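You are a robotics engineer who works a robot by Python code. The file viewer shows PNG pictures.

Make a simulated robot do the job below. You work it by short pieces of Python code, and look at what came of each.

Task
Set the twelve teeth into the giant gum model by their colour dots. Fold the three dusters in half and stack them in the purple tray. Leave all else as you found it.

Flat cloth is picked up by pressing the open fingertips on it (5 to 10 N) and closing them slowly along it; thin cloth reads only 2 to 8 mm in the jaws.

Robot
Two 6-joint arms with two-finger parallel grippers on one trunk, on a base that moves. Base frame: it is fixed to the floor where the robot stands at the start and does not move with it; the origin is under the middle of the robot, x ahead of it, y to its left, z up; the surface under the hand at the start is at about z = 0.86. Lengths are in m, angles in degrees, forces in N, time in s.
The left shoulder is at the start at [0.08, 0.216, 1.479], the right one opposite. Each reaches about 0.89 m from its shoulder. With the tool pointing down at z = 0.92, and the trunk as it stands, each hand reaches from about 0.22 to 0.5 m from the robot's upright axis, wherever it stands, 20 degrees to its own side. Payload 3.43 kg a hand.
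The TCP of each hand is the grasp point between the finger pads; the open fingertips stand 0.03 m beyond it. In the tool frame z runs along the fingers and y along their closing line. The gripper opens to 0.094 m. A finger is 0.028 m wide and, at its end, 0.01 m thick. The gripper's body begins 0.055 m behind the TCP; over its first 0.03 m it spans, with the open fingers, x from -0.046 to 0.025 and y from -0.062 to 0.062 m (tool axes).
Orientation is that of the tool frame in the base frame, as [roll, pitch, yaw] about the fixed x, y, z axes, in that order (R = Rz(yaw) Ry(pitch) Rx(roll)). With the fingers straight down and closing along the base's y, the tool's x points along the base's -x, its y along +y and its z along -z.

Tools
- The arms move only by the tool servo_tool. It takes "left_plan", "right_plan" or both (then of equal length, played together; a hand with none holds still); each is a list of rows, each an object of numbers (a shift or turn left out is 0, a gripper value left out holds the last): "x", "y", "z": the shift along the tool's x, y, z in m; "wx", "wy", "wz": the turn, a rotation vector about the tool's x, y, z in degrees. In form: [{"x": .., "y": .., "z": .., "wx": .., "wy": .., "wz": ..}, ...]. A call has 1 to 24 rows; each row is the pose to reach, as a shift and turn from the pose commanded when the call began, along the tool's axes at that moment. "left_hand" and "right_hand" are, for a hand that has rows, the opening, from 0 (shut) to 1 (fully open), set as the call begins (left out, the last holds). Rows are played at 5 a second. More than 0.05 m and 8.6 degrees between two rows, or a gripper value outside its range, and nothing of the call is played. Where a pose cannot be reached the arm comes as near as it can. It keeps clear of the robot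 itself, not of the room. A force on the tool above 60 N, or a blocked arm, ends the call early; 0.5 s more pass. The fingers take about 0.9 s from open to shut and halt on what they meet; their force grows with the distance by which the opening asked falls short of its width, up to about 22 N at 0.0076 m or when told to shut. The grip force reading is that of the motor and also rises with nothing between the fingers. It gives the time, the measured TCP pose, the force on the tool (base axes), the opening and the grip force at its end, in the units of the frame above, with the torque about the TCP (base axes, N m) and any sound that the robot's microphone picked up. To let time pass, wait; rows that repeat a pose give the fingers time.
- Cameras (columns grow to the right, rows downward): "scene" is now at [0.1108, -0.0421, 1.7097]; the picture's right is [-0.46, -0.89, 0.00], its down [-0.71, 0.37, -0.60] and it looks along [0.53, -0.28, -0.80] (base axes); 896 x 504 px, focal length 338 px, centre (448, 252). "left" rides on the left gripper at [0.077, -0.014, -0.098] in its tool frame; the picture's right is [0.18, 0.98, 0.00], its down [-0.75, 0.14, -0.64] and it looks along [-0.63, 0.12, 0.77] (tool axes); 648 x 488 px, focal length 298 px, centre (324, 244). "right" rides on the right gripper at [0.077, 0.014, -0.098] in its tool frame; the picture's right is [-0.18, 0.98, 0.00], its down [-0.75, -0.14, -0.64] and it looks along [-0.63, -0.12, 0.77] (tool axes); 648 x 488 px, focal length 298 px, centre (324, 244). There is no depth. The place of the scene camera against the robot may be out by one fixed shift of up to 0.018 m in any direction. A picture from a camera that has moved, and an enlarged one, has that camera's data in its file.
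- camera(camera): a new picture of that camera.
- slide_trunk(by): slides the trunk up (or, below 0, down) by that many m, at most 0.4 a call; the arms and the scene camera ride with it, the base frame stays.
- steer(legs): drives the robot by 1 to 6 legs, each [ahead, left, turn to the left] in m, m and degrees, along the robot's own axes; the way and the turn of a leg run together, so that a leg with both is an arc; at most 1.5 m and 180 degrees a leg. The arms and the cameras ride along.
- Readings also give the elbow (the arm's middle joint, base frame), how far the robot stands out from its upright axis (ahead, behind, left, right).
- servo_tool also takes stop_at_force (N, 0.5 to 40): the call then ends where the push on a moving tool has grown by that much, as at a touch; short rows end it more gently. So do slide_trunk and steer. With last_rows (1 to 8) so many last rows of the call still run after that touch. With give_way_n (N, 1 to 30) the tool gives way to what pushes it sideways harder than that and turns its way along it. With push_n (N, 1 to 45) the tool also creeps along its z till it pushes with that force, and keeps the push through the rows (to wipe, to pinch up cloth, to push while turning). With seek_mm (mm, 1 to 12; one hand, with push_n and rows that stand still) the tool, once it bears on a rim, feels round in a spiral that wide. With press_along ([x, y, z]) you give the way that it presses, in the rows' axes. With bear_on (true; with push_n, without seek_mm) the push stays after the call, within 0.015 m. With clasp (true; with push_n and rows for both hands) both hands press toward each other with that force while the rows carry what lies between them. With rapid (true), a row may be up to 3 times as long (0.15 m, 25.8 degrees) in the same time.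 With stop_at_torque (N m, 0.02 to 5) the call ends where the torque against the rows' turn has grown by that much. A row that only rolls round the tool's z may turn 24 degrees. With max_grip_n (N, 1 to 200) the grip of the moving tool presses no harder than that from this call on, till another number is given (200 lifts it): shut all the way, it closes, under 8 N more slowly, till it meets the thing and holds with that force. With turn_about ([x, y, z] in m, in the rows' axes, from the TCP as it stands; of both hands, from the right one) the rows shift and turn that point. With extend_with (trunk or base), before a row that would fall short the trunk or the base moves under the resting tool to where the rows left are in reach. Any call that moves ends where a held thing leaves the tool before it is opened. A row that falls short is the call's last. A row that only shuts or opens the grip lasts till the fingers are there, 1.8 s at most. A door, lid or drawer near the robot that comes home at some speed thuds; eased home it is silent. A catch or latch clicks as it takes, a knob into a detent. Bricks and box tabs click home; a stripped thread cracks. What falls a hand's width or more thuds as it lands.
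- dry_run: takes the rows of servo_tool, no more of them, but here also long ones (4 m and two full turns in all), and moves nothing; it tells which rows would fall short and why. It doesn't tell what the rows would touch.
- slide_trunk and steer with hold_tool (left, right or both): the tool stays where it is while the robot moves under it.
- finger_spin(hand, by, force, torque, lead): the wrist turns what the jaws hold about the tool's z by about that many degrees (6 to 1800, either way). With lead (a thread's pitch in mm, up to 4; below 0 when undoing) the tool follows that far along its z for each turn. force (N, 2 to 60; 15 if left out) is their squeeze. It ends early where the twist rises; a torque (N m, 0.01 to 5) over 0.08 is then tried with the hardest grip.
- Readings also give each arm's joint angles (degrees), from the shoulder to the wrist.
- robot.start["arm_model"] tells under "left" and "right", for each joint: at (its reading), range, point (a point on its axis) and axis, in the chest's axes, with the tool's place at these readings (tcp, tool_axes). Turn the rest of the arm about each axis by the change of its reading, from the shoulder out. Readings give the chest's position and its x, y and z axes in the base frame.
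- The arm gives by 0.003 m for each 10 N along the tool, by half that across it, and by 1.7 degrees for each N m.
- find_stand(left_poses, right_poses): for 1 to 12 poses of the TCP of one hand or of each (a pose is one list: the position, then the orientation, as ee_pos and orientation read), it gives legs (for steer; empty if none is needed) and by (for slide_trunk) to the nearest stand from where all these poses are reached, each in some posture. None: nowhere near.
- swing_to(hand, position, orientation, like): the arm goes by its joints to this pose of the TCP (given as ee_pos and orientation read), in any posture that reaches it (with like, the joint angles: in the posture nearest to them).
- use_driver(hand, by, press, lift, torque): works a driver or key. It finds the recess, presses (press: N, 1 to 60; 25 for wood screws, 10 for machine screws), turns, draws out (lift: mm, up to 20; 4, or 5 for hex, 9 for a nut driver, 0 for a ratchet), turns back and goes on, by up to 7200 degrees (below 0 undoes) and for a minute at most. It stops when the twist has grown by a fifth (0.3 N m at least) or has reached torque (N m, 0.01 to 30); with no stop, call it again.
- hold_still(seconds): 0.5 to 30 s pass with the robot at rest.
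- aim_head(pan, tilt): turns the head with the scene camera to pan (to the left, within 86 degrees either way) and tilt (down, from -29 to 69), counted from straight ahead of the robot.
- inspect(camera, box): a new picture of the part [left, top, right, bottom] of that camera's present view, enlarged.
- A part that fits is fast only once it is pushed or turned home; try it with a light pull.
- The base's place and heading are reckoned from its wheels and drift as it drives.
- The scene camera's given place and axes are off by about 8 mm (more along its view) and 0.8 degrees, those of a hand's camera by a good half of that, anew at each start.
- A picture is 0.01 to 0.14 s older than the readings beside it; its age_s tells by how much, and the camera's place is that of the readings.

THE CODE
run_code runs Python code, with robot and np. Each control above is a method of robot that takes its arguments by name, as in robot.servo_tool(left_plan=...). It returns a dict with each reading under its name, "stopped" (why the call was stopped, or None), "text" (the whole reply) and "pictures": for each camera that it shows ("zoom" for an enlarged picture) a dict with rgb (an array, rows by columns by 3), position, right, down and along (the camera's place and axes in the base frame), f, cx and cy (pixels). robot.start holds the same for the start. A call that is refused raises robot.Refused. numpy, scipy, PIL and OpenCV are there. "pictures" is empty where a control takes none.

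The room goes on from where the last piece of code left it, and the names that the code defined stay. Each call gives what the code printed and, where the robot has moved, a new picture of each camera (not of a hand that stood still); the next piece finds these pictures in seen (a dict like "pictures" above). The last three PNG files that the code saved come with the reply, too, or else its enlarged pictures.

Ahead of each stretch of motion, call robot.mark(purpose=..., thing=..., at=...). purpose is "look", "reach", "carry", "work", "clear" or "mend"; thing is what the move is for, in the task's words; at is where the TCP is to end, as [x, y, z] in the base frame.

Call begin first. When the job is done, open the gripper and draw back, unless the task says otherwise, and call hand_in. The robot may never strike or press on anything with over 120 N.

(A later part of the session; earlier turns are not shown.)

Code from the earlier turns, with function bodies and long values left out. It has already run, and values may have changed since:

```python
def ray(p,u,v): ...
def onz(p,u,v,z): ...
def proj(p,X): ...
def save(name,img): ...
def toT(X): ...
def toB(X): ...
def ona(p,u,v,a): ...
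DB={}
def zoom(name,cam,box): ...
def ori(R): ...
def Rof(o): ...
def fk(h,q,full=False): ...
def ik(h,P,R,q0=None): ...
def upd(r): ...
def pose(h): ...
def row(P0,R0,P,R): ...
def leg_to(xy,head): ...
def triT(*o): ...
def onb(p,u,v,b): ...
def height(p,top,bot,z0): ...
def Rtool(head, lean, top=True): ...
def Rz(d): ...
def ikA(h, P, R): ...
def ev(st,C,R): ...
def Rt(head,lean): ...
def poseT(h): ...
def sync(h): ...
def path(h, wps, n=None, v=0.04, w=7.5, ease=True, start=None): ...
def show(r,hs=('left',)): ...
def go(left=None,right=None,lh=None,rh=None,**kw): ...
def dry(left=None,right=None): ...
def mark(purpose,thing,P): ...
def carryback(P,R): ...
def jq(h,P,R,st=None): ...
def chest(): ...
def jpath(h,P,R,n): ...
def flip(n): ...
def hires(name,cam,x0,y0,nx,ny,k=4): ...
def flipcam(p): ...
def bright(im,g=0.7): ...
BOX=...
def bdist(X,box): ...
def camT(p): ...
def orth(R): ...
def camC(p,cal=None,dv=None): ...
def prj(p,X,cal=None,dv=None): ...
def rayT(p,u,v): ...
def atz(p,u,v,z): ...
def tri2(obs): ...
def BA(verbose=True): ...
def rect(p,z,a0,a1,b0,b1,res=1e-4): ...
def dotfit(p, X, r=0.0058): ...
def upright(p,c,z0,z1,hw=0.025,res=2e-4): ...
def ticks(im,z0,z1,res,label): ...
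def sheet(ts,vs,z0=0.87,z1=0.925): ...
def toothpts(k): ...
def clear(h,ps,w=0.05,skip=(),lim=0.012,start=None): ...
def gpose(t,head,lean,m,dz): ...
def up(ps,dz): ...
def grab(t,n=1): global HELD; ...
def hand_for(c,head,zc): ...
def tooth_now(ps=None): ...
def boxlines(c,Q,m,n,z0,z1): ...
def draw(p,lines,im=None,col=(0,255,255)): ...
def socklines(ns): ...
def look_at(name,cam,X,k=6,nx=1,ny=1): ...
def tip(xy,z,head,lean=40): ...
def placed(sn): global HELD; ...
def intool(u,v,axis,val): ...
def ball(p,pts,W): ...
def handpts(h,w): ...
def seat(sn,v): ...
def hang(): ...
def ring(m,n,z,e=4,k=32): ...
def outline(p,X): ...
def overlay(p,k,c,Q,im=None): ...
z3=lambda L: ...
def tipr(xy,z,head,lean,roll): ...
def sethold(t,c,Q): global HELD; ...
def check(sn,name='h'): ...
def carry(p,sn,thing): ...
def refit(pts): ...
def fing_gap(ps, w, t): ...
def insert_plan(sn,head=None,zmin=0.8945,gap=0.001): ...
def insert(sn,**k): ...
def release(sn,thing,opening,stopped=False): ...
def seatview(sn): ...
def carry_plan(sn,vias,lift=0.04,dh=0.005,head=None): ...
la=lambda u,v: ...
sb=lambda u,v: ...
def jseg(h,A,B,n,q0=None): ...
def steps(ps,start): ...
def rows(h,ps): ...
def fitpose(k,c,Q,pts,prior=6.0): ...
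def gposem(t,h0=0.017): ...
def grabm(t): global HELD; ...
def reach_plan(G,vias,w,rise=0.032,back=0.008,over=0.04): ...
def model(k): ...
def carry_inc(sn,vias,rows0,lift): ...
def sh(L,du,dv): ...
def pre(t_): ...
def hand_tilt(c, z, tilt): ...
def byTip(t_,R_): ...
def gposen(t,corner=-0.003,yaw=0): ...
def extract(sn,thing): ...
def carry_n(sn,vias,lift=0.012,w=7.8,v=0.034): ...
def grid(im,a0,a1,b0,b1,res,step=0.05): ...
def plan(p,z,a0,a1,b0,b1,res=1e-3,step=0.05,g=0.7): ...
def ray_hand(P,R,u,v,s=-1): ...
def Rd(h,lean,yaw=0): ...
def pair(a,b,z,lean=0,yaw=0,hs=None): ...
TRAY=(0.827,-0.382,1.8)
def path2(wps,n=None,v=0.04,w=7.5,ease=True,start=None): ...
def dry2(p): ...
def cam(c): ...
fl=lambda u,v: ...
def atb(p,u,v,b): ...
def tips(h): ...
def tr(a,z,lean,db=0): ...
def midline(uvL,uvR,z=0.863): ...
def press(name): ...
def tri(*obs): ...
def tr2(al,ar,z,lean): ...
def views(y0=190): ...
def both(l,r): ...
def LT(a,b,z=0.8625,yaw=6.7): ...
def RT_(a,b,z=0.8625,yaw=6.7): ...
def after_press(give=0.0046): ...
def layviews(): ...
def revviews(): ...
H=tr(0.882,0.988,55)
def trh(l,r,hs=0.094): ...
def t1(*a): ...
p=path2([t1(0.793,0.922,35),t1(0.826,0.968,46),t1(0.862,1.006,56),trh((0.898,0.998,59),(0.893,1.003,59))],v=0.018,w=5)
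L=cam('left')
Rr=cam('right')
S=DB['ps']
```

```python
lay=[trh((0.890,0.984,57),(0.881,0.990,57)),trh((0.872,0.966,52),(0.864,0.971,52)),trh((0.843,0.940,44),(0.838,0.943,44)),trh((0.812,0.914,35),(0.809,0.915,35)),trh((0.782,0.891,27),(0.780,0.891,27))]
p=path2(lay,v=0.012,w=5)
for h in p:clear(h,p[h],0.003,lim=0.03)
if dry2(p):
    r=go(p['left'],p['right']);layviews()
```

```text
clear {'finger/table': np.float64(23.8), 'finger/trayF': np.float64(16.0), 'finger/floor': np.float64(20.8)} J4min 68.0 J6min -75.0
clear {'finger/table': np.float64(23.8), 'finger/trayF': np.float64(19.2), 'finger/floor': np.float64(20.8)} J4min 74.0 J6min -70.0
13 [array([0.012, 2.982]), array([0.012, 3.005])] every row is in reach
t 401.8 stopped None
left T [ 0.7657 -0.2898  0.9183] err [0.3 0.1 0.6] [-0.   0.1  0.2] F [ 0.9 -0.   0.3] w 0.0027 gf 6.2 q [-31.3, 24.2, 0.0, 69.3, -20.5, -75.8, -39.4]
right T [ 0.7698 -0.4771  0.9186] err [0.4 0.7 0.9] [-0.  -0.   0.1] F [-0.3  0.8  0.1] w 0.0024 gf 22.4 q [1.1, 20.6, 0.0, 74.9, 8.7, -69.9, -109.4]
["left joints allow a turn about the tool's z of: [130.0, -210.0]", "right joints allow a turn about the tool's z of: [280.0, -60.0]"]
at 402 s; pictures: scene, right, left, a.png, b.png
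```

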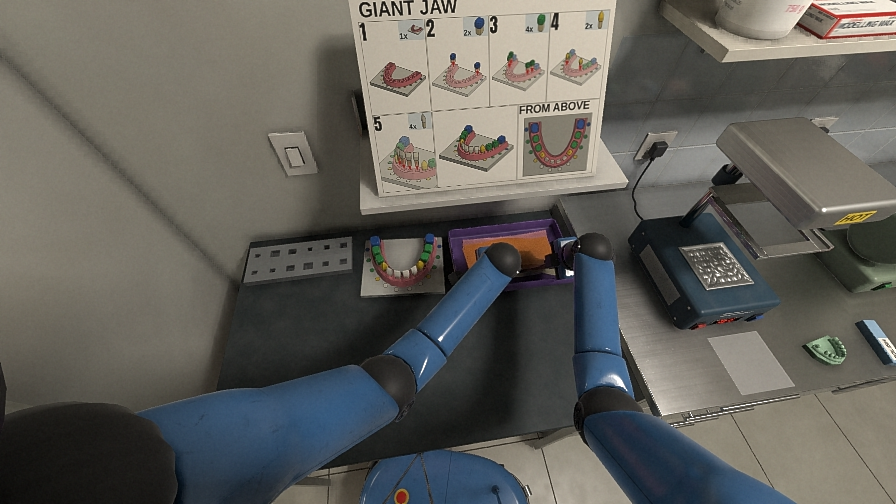

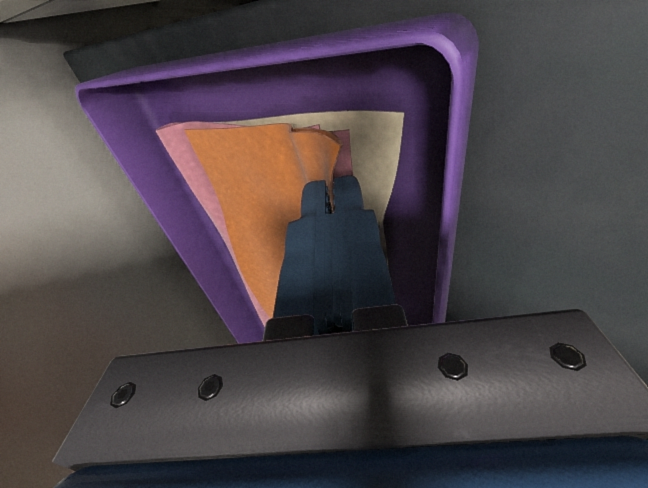

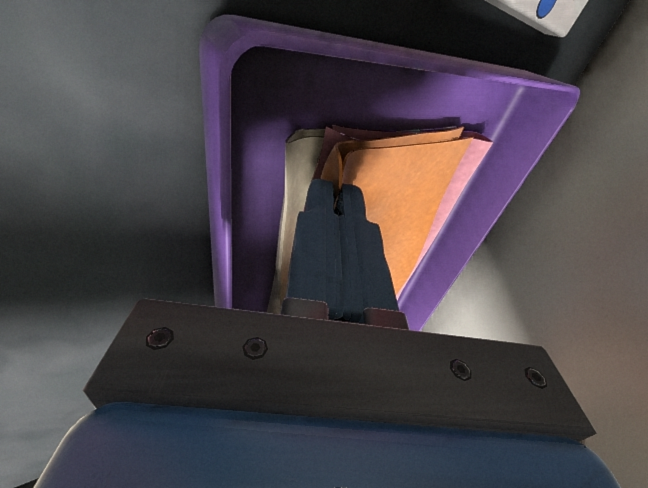

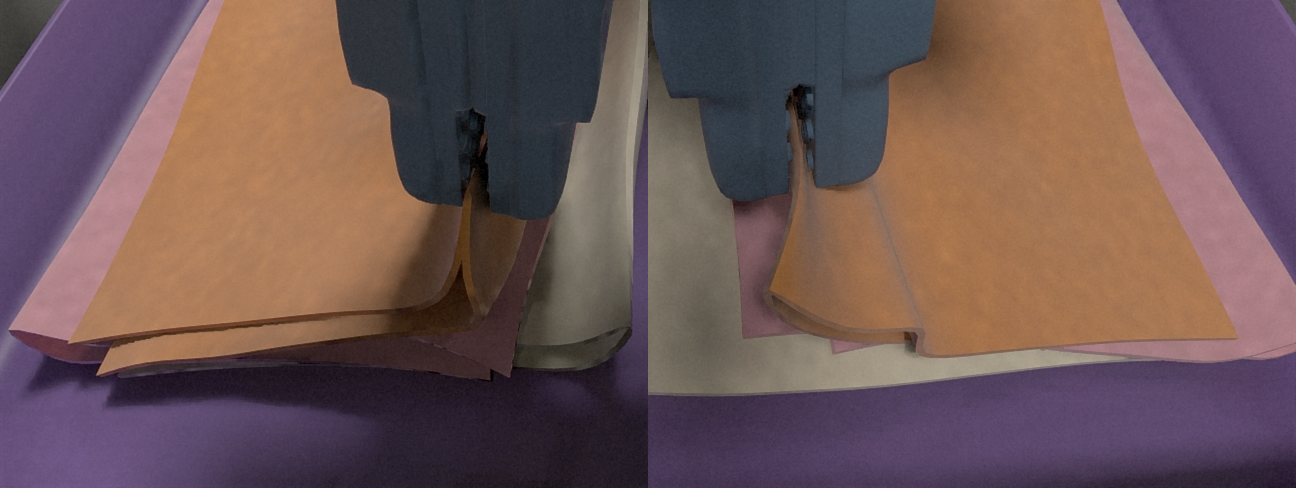

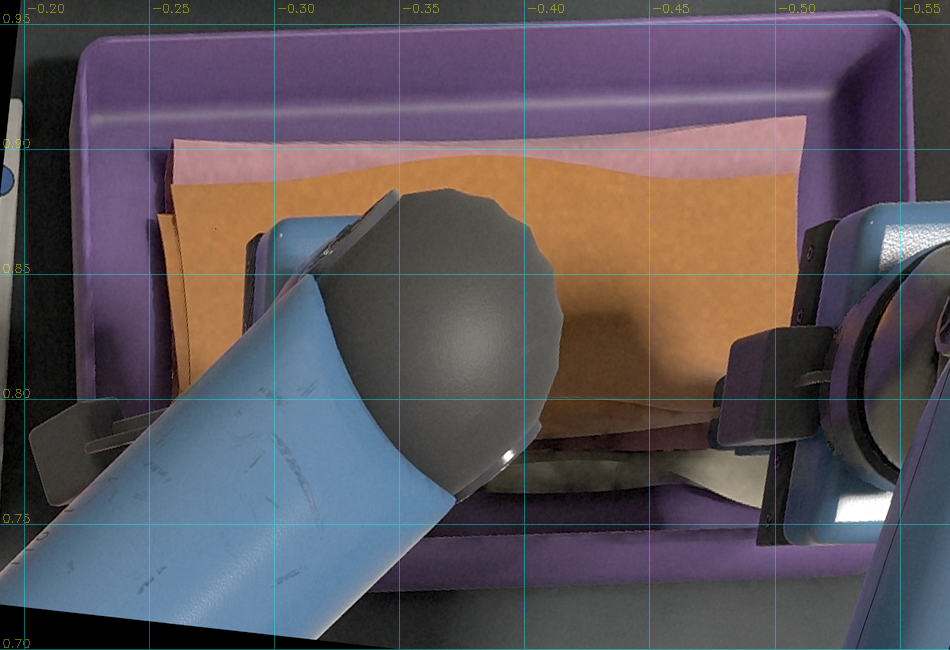

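```python
import inspect as _i
print(tips('left'), tips('right'))
out=[t1(0.781,0.891,27),t1(0.777,0.900,27),t1(0.769,0.919,26),t1(0.755,0.942,23),t1(0.73,0.956,19)]
p={h:[x[h] for x in out] for h in('left','right')}
print(dry2(p))
```

```text
[ 0.7793 -0.2893  0.8915] [ 0.7834 -0.4767  0.8919]
5 [array([0.027, 4.   ]), array([0.027, 4.   ])] every row is in reach
True
at 402 s; pictures: scene
```

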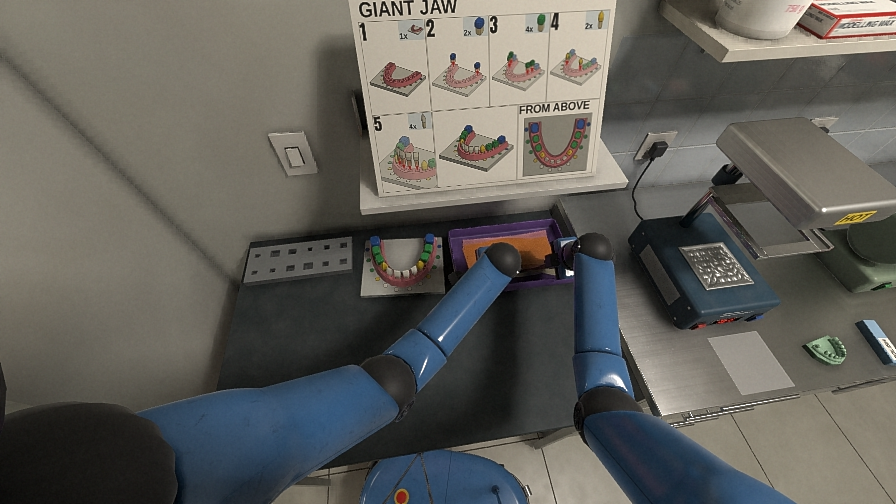

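```python
mark('clear','orange duster',p['left'][-1][0])
r=go(p['left'],p['right'],0.18,0.18)
print(tips('left'), tips('right'))
```

```text
t 403.4 stopped None
left T [ 0.7176 -0.2908  0.9848] err [0.3 0.6 0.4] [0.1 0.  0.1] F [ 0.2  0.3 -0.7] w 0.0167 gf 0.0 q [-33.3, 22.6, 0.0, 85.7, -14.7, -95.7, -42.6]
right T [ 0.7232 -0.4793  0.9851] err [-0.   0.   0.7] [ 0.21 -0.29 -0.  ] F [-0.2  0.2 -0.9] w 0.0173 gf 0.0 q [2.0, 18.7, 0.0, 91.7, 6.4, -92.1, -107.9]
["left joints allow a turn about the tool's z of: [130.0, -210.0]", "right joints allow a turn about the tool's z of: [280.0, -60.0]"]
[ 0.7274 -0.2905  0.9564] [ 0.7331 -0.4789  0.9568]
at 403 s; pictures: scene, right, left
```

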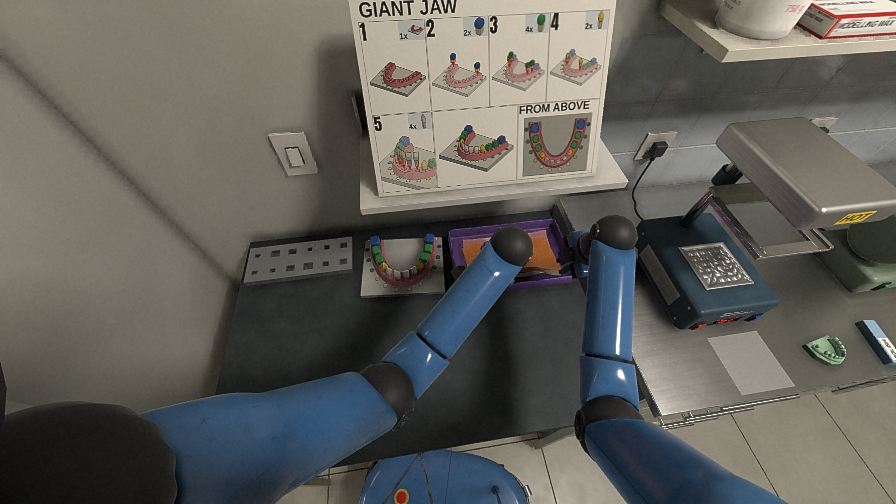

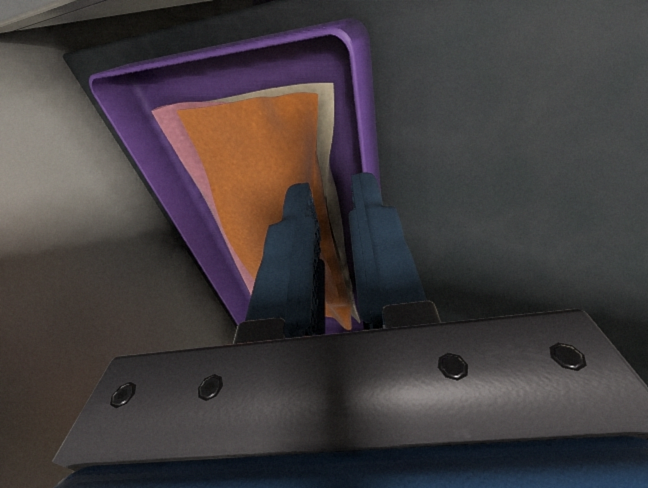

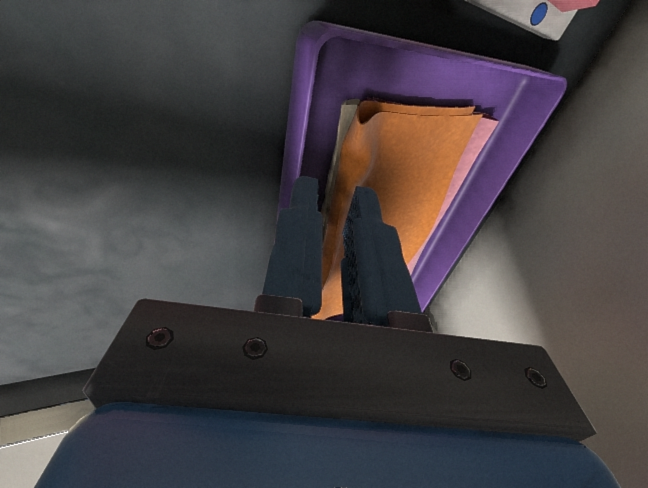

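```python
a=robot.inspect(camera='left',box=[290,70,520,243]);b=robot.inspect(camera='right',box=[140,60,400,256]);c=robot.inspect(camera='scene',box=[440,210,590,294])
save('a.png',bright(a['pictures']['zoom']['rgb']));save('b.png',bright(b['pictures']['zoom']['rgb']));save('c.png',c['pictures']['zoom']['rgb'])
```

```text
at 403 s; pictures: a.png, b.png, c.png
```

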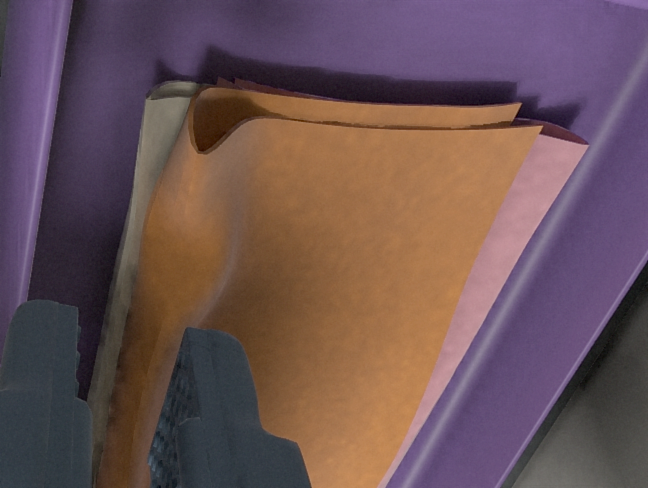

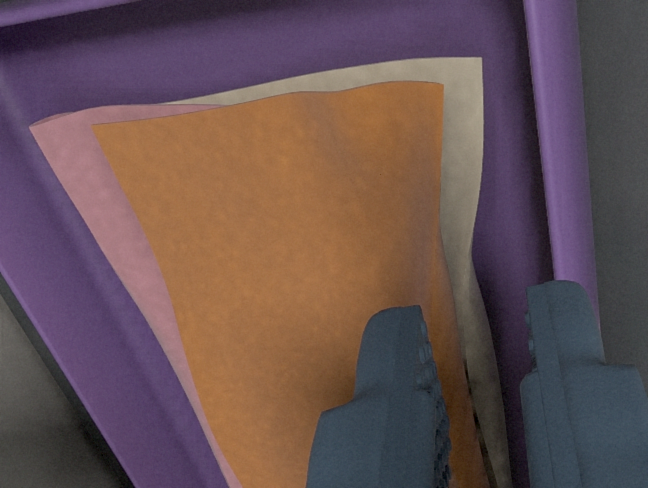

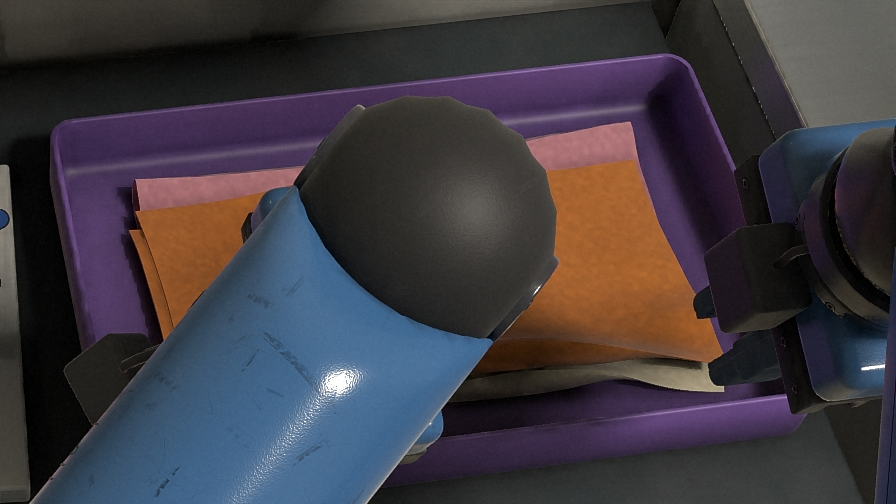

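```python
L=flipcam(dict(a['pictures']['zoom'],cam='left'));L['tcp']=poseT('left')
print(L['rgb'].shape,L['cx'],L['cy'])
```

```text
(488, 648, 3) 552.2 -2.5
at 403 s; pictures: none, as the robot has not moved
```

```python
def f_(u,v):return 648-u,488-v
low=[(521,103),(450,105),(380,104),(300,96),(240,88),(205,88)]
upp=[(542,127),(450,127),(380,125),(300,120),(250,117),(230,128),(215,145),(200,153),(193,135),(193,110)]
print('lower',[np.round(atz(L,*f_(*x),0.873),3) for x in low])
print('upper',[np.round(atz(L,*f_(*x),0.876),3) for x in upp])
for b_ in(-0.256,-0.261):
    print(b_,[np.round(atb(L,*f_(*x),b_),3) for x in upp])
print('cream',np.round(atz(L,*f_(146,97),0.868),3),'pink',np.round(atz(L,*f_(587,143),0.870),3))
print(camC(L)[0])
save('a.png',plan(L,0.874,0.72,0.94,-0.45,-0.22,res=0.0004))
R_=flipcam(dict(b['pictures']['zoom'],cam='right'));R_['tcp']=poseT('right')
save('b.png',plan(R_,0.874,0.72,0.94,-0.55,-0.32,res=0.0004))
S=hires('ps','scene',440,215,1,1,6);save('c.png',plan(S,0.874,0.70,0.96,-0.57,-0.19,res=0.0004))
```

```text
lower [array([ 0.875, -0.251,  0.873]), array([ 0.85 , -0.255,  0.873]), array([ 0.828, -0.257,  0.873]), array([ 0.802, -0.259,  0.873]), array([ 0.785, -0.259,  0.873]), array([ 0.775, -0.26 ,  0.873])]
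upper [array([ 0.883, -0.256,  0.876]), array([ 0.851, -0.26 ,  0.876]), array([ 0.828, -0.262,  0.876]), array([ 0.803, -0.264,  0.876]), array([ 0.788, -0.265,  0.876]), array([ 0.783, -0.268,  0.876]), array([ 0.781, -0.272,  0.876]), array([ 0.777, -0.275,  0.876]), array([ 0.774, -0.271,  0.876]), array([ 0.772, -0.265,  0.876])]
-0.256 [array([ 0.884, -0.256,  0.876]), array([ 0.836, -0.256,  0.891]), array([ 0.809, -0.256,  0.899]), array([ 0.783, -0.256,  0.905]), array([ 0.768, -0.256,  0.908]), array([ 0.758, -0.256,  0.918]), array([ 0.749, -0.256,  0.93 ]), array([ 0.744, -0.256,  0.935]), array([ 0.747, -0.256,  0.925]), array([ 0.754, -0.256,  0.909])]
-0.261 [array([ 0.909, -0.261,  0.853]), array([ 0.856, -0.261,  0.871]), array([ 0.825, -0.261,  0.879]), array([ 0.796, -0.261,  0.886]), array([ 0.78 , -0.261,  0.889]), array([ 0.769, -0.261,  0.9  ]), array([ 0.759, -0.261,  0.913]), array([ 0.753, -0.261,  0.919]), array([ 0.756, -0.261,  0.908]), array([ 0.764, -0.261,  0.89 ])]
cream [ 0.762 -0.265  0.868] pink [ 0.911 -0.26   0.87 ]
[ 0.6675 -0.2132  1.0702]
at 403 s; pictures: a.png, b.png, c.png
```

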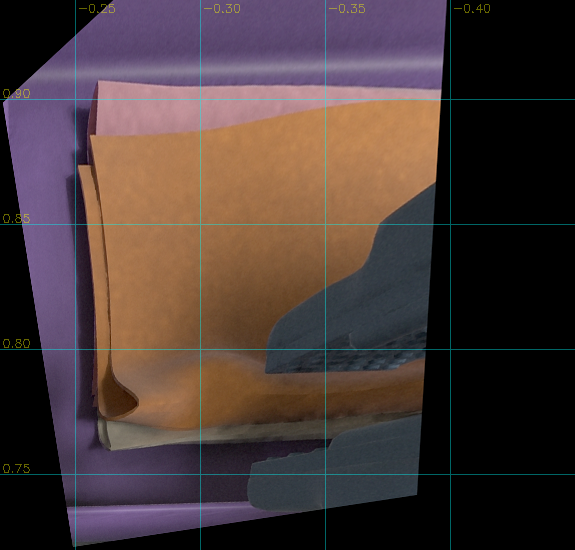

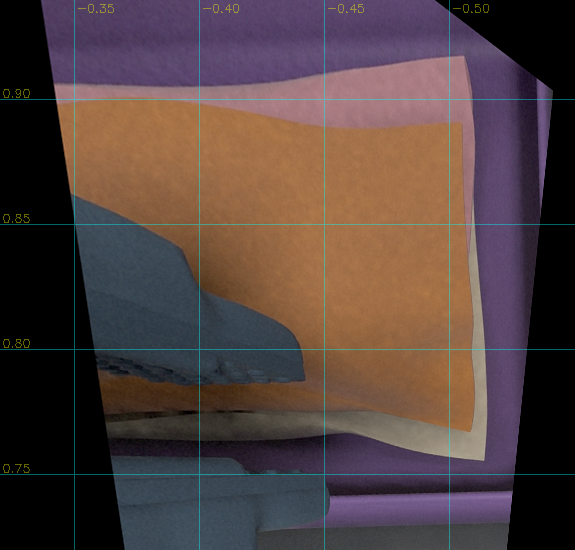

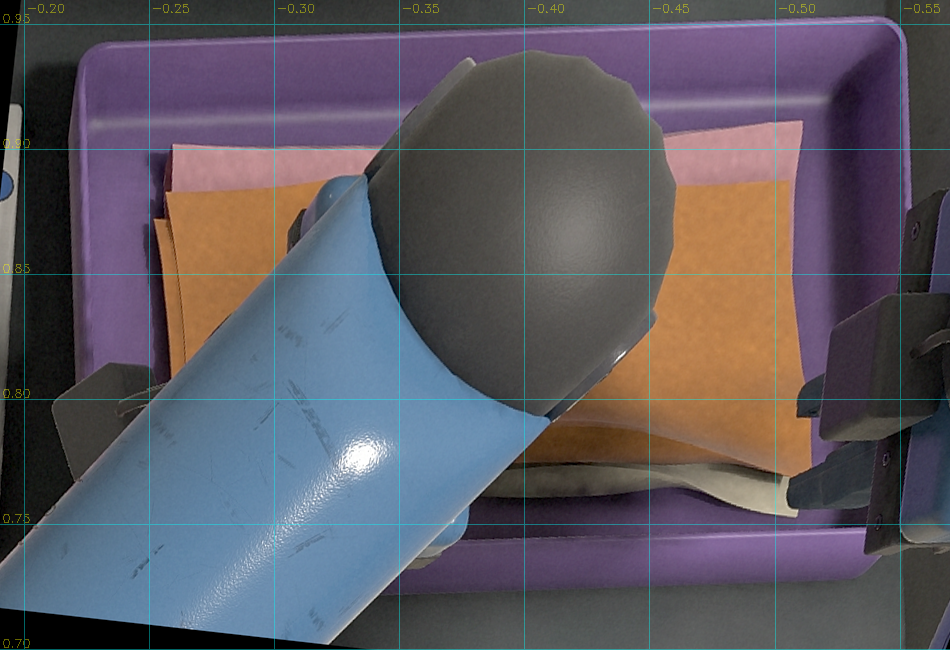

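```python
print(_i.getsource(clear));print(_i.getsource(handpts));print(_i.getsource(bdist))
def ts(a,z,ln,bl=0.088,br=-0.062):
    out={}
    for h,db in(('left',bl),('right',br)):
        c=np.array(TRAY[:2])+(Rz(TRAY[2])@[a-TRAY[0],db,0])[:2];out[h]=byTip(np.r_[c,z],Rd(h,ln,TRAY[2]))
    return out
wp=[ts(0.785,0.938,26),ts(0.814,0.912,29),ts(0.816,0.890,29)]
p=path2(wp);dry2(p)
for h in p:
    try: print(h,clear(h,p[h],0.0))
    except Exception as e: print(e)
```

```text
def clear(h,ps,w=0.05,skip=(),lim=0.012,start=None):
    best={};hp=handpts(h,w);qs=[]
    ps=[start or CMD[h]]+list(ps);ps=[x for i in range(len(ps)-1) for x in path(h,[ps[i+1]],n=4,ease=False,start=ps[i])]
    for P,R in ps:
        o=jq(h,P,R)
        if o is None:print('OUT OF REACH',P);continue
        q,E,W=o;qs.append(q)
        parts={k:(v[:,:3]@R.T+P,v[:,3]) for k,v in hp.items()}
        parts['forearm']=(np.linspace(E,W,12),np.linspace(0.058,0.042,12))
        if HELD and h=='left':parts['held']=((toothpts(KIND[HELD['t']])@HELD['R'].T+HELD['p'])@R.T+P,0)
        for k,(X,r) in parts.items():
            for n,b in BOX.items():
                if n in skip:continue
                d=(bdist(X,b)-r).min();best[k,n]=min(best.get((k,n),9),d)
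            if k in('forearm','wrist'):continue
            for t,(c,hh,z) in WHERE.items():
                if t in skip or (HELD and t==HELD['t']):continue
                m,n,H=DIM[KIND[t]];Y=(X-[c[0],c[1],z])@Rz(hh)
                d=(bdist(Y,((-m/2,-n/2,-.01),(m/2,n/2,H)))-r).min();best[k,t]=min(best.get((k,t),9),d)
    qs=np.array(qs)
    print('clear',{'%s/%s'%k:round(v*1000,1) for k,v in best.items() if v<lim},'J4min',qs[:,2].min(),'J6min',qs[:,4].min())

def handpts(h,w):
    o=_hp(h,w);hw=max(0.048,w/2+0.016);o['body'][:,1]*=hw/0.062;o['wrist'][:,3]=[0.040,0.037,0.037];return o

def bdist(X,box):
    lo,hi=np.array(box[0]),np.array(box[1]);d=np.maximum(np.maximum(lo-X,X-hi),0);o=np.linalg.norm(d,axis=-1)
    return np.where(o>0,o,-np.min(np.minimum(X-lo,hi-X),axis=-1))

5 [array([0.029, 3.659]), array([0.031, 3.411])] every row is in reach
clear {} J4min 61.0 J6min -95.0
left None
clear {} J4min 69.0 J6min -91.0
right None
at 403 s; pictures: scene
```

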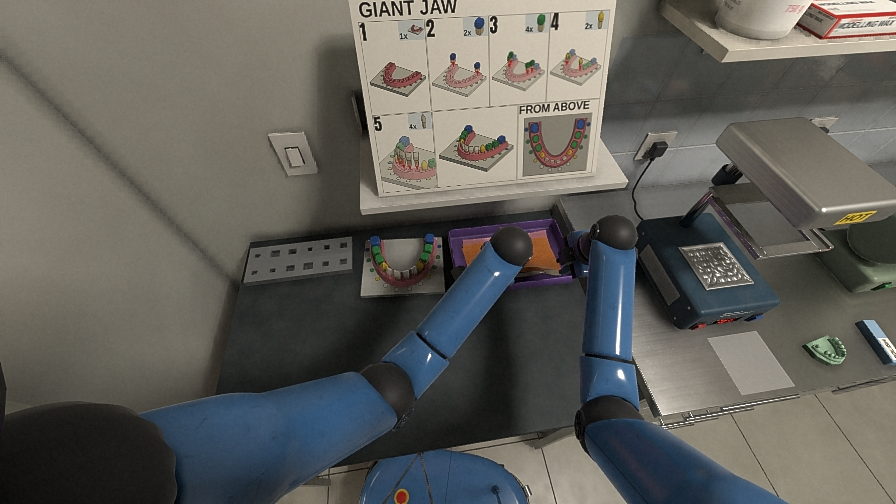

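```python
print({k:v for k,v in BOX.items()})
for h in p: clear(h,p[h],0.0,lim=0.04)
mark('reach','orange duster',p['left'][-1][0])
r=go(p['left'],p['right'],0.0,0.0)
print(tips('left'), tips('right'))
layviews()
```

```text
{'shelf': ((0.742, -0.57, 1.18), (1.0, -0.03, 1.6)), 'wall': ((0.975, -1, 0), (1.2, 1, 2)), 'lwall': ((0.48, 0.5, 0), (1.2, 0.7, 2)), 'table': ((0.365, -0.6, 0.8), (1.0, 0.38, 0.862)), 'rack': ((0.822, 0.05, 0.86), (0.948, 0.342, 0.88)), 'plate': ((0.74, -0.2, 0.86), (0.925, 0.035, 0.876)), 'gum': ((0.768, -0.18, 0.86), (0.916, 0.002, 0.895)), 'switch': ((0.963, 0.085, 1.09), (1.0, 0.168, 1.21)), 'counter': ((0.385, -1.5, 0.0), (1.0, -0.575, 0.912)), 'trayF': ((0.722, -0.545, 0.86), (0.7345, -0.218, 0.902)), 'trayB': ((0.918, -0.545, 0.86), (0.932, -0.218, 0.902)), 'trayL': ((0.722, -0.228, 0.86), (0.932, -0.216, 0.902)), 'trayR': ((0.722, -0.547, 0.86), (0.932, -0.535, 0.902)), 'floor': ((0.73, -0.54, 0.86), (0.925, -0.22, 0.865))}
clear {'finger/table': np.float64(23.2), 'finger/floor': np.float64(20.2), 'body/trayF': np.float64(39.1), 'wrist/shelf': np.float64(30.5), 'forearm/shelf': np.float64(28.5)} J4min 61.0 J6min -95.0
clear {'finger/table': np.float64(23.2), 'finger/floor': np.float64(20.2), 'body/trayF': np.float64(39.1), 'wrist/shelf': np.float64(26.5), 'forearm/shelf': np.float64(24.5)} J4min 69.0 J6min -91.0
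t 404.9 stopped None
left T [ 0.7991 -0.2943  0.9166] err [0.4 0.6 0.4] [ 0.  -0.1  0.2] F [-0.3  1.2 -0.3] w 0.0 gf 17.3 q [-29.6, 28.6, 0.0, 61.2, -22.1, -70.4, -39.2]
right T [ 0.8035 -0.4442  0.9173] err [0.1 0.6 1.1] [-0.11  0.2   0.1 ] F [-1.  -1.3 -0.7] w 0.0 gf 15.8 q [-3.4, 24.1, 0.0, 68.7, 7.3, -64.8, -105.3]
["left joints allow a turn about the tool's z of: [130.0, -210.0]", "right joints allow a turn about the tool's z of: [270.0, -60.0]"]
[ 0.8137 -0.2938  0.8904] [ 0.818  -0.4438  0.891 ]
at 405 s; pictures: scene, right, left, a.png, b.png
```

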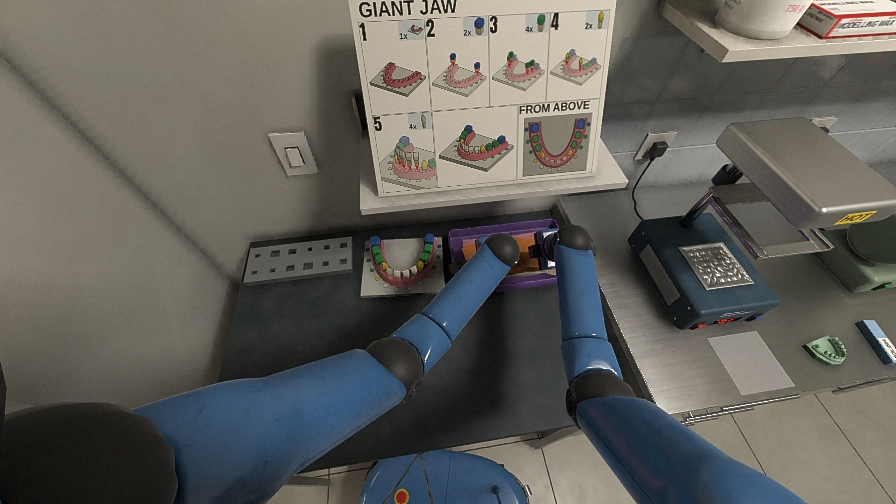

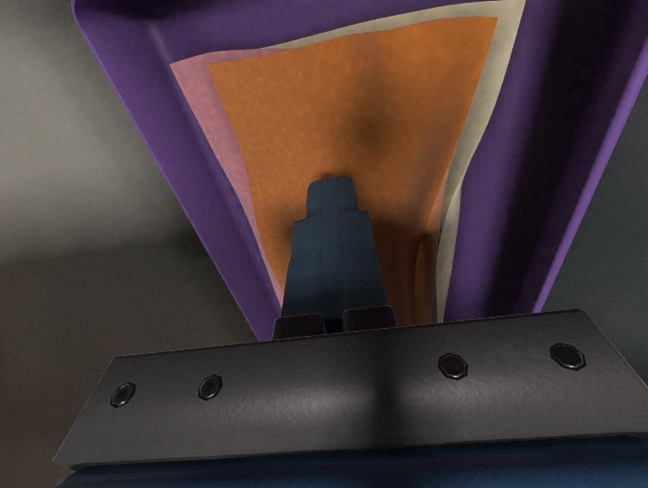

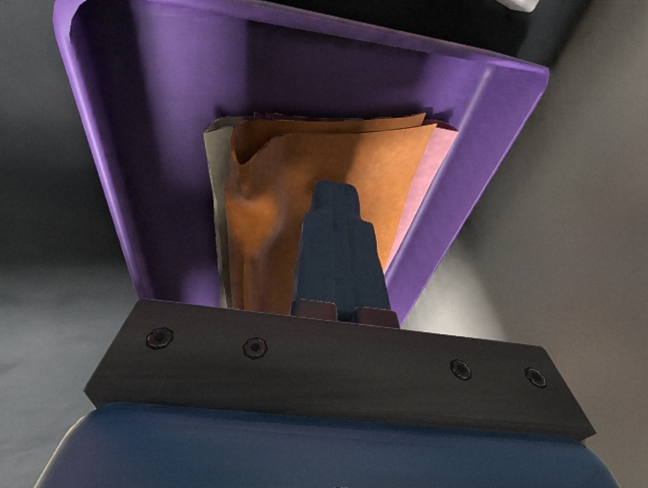

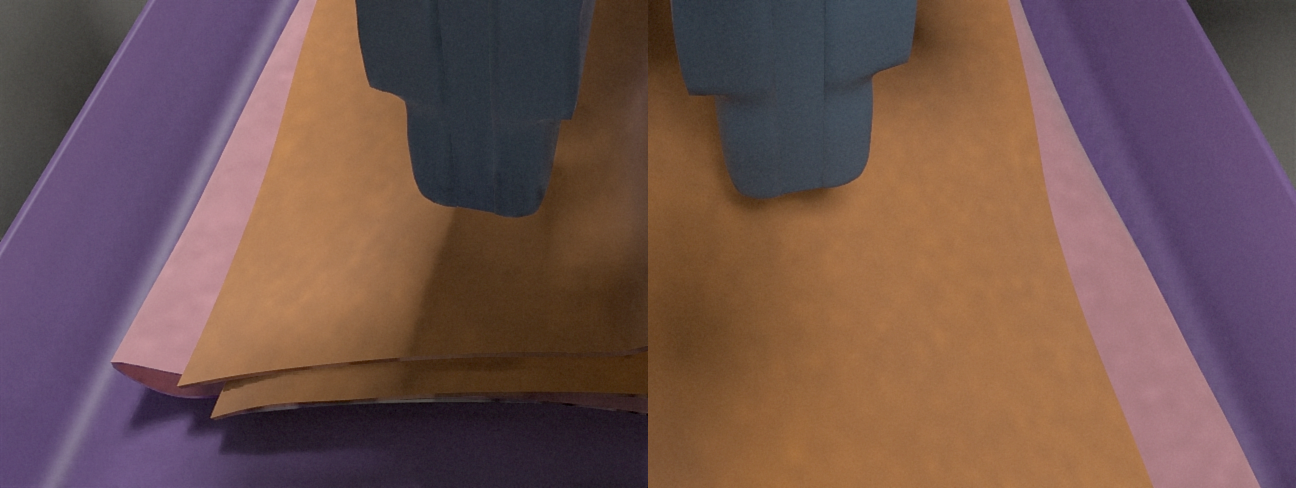

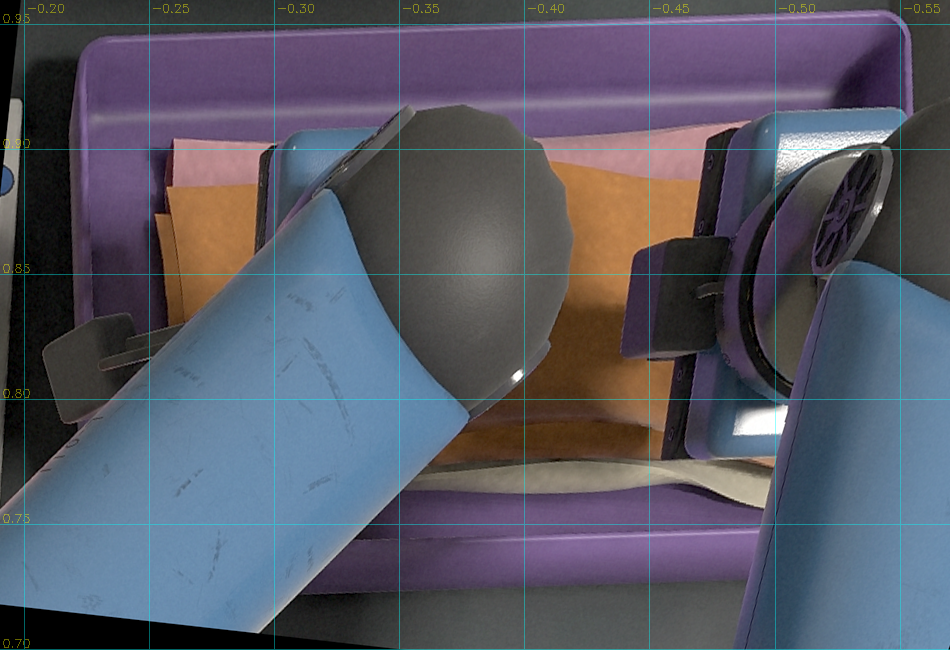

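```python
L2=cam('left')
def tr_(p1,uv1,p2,uv2):
    o1,d1=rayT(p1,*uv1);o2,d2=rayT(p2,*uv2)
    t=np.linalg.lstsq(np.stack([d1,-d2],1),o2-o1,rcond=None)[0];A=o1+t[0]*d1;B=o2+t[1]*d2
    return np.round((A+B)/2,4),round(np.linalg.norm(A-B)*1000,1)
z=robot.inspect(camera='left',box=[190,80,470,291])['pictures']['zoom'];save('a.png',bright(z['rgb']))
for n,u1,u2 in(('apex',(200,153),(241,165)),('lowc',(521,103),(425,114)),('upc',(542,127),(437,124)),('pink',(587,143),(459,131)),('cream',(146,97),(204,132))):
    print(n,tr_(L,f_(*u1),L2,f_(*u2)))
```

```text
apex (array([ 0.7677, -0.2693,  0.8923]), np.float64(0.5))
lowc (array([ 0.873 , -0.2511,  0.8745]), np.float64(0.1))
upc (array([ 0.884 , -0.2558,  0.8758]), np.float64(0.7))
pink (array([ 0.8944, -0.2561,  0.8841]), np.float64(0.6))
cream (array([ 0.7579, -0.263 ,  0.8778]), np.float64(0.1))
at 405 s; pictures: a.png
```

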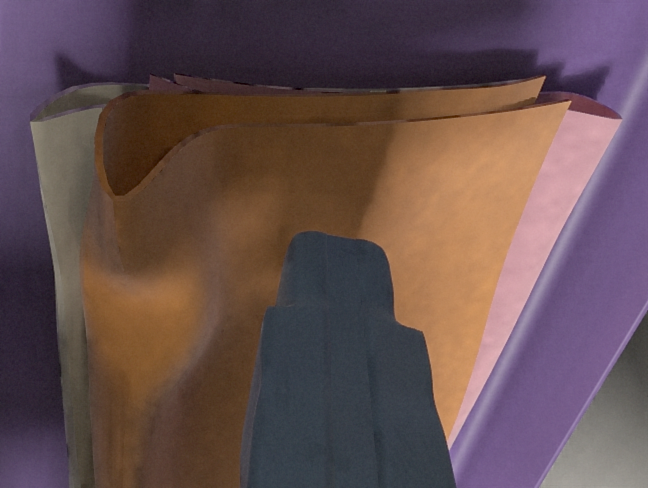

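```python
st=[ts(0.808,0.885,28),ts(0.796,0.884,27),ts(0.784,0.8835,26),ts(0.773,0.8835,25),ts(0.767,0.8835,24)]
p={h:[x[h] for x in st] for h in('left','right')}
ok=dry2(p)
for h in p: clear(h,p[h],0.0,lim=0.02)
if ok:
    mark('work','orange duster',p['left'][-1][0])
    r=go(p['left'],p['right'])
    print(tips('left'), tips('right'))
    layviews()
```

```text
5 [array([0.012, 1.   ]), array([0.012, 1.   ])] every row is in reach
clear {'finger/table': np.float64(17.1), 'finger/trayF': np.float64(2.6), 'finger/floor': np.float64(14.1)} J4min 61.0 J6min -77.0
clear {'finger/table': np.float64(17.1), 'finger/trayF': np.float64(6.7), 'finger/floor': np.float64(14.1)} J4min 69.0 J6min -73.0
t 406.5 stopped None
left T [ 0.7525 -0.2954  0.911 ] err [0.4 0.9 0.1] [-0.1  0.1  0.2] F [-0.7  0.7 -0.7] w 0.0 gf 17.6 q [-32.1, 24.4, 0.0, 68.4, -18.3, -77.3, -39.0]
right T [ 0.7566 -0.4461  0.9113] err [-0.2  0.2  0.4] [-0.   0.1  0.1] F [ 0.   0.  -1.1] w 0.0 gf 14.5 q [-2.5, 18.5, 0.0, 77.4, 6.2, -72.8, -105.4]
["left joints allow a turn about the tool's z of: [130.0, -210.0]", "right joints allow a turn about the tool's z of: [270.0, -60.0]"]
[ 0.7646 -0.2951  0.8836] [ 0.7688 -0.4457  0.8839]
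at 407 s; pictures: scene, right, left, a.png, b.png
```

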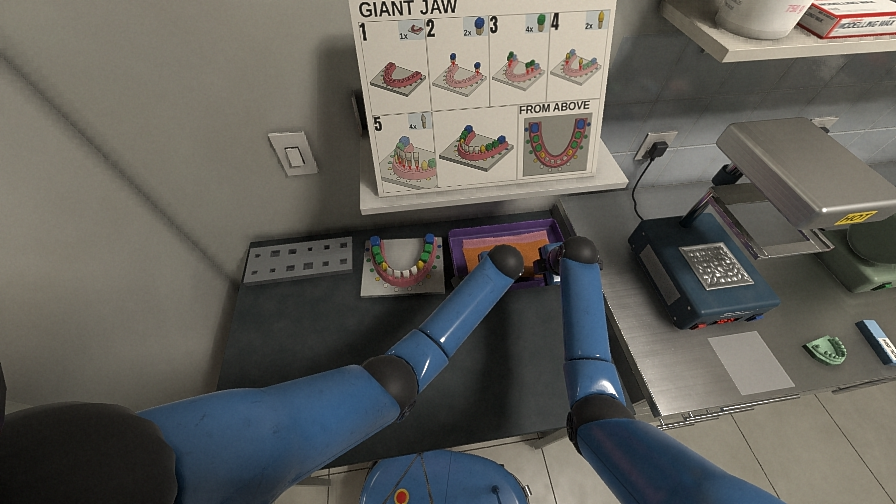

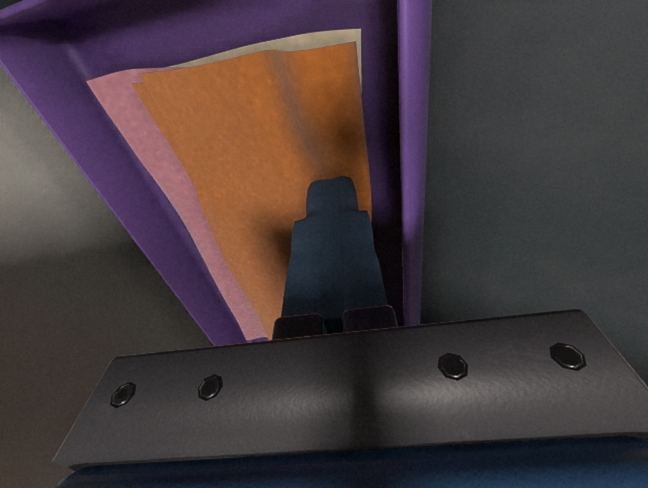

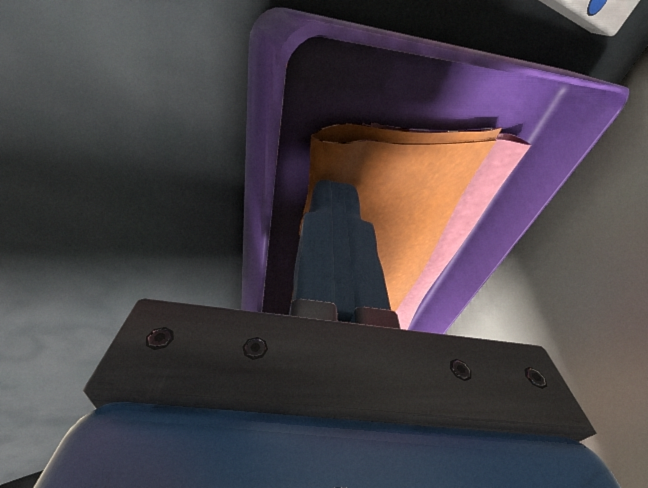

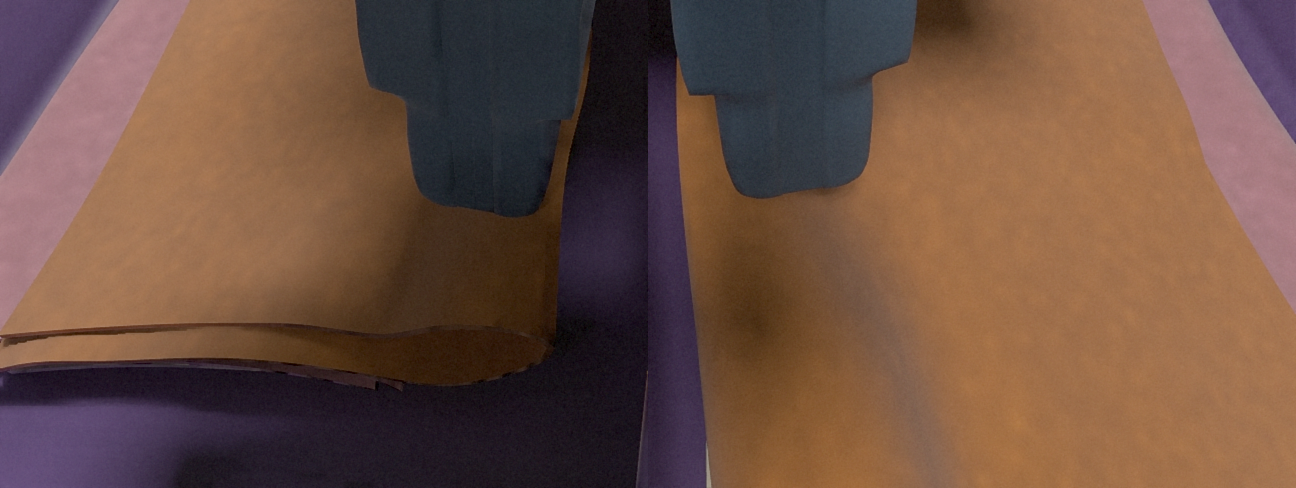

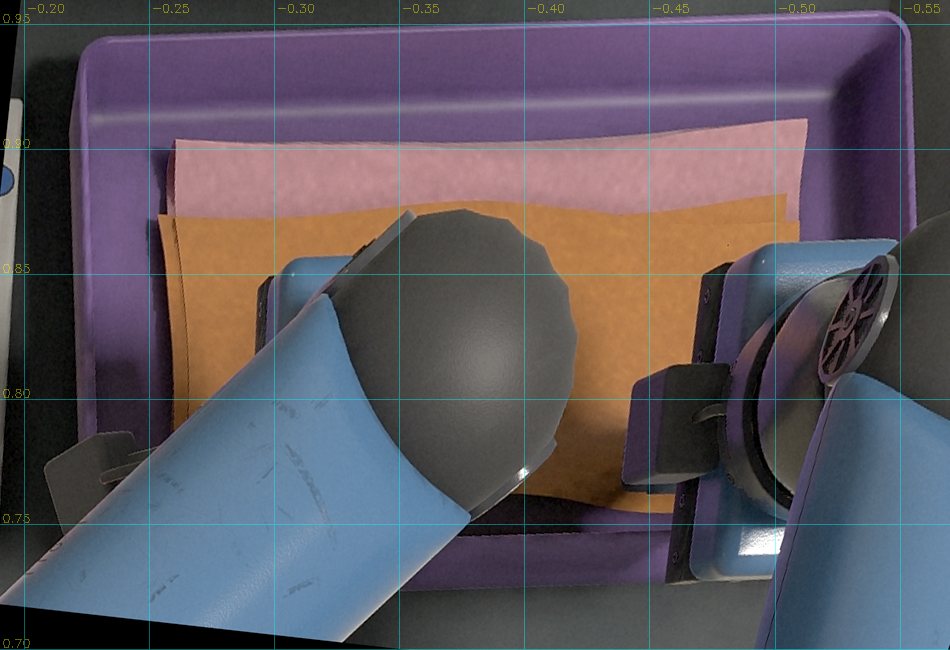

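```python
st=[ts(0.767,0.892,24),ts(0.763,0.910,23),ts(0.752,0.934,22),ts(0.73,0.952,19)]
p={h:[x[h] for x in st] for h in('left','right')}
ok=dry2(p)
for h in p: clear(h,p[h],0.0,lim=0.01)
if ok:
    mark('clear','orange duster',p['left'][-1][0])
    r=go(p['left'],p['right'])
    a=robot.inspect(camera='left',box=[290,70,520,243]);b=robot.inspect(camera='right',box=[140,40,400,236])
    save('a.png',np.hstack([bright(a['pictures']['zoom']['rgb']),bright(b['pictures']['zoom']['rgb'])]))
    S=hires('ps','scene',440,215,1,1,6);save('b.png',plan(S,0.875,0.70,0.96,-0.57,-0.19,res=0.0004))
```

```text
4 [array([0.028, 3.   ]), array([0.028, 3.   ])] every row is in reach
clear {'finger/trayF': np.float64(3.7)} J4min 68.0 J6min -95.0
clear {'finger/trayF': np.float64(7.7)} J4min 78.0 J6min -92.0
t 407.9 stopped None
left T [ 0.7182 -0.2964  0.98  ] err [ 0.7  1.  -0.4] [ 0.1 -0.1 -0. ] F [-0.8  0.2 -0.4] w 0.0 gf 17.7 q [-33.7, 23.2, 0.0, 84.0, -14.8, -94.7, -42.0]
right T [ 0.7226 -0.4472  0.981 ] err [0.3 0.1 0.6] [-0.1  0.1  0.1] F [-0.4  0.  -0.3] w 0.0 gf 15.2 q [-1.9, 17.2, 0.0, 93.2, 4.8, -92.1, -104.3]
["left joints allow a turn about the tool's z of: [130.0, -210.0]", "right joints allow a turn about the tool's z of: [270.0, -60.0]"]
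at 408 s; pictures: scene, right, left, a.png, b.png
```

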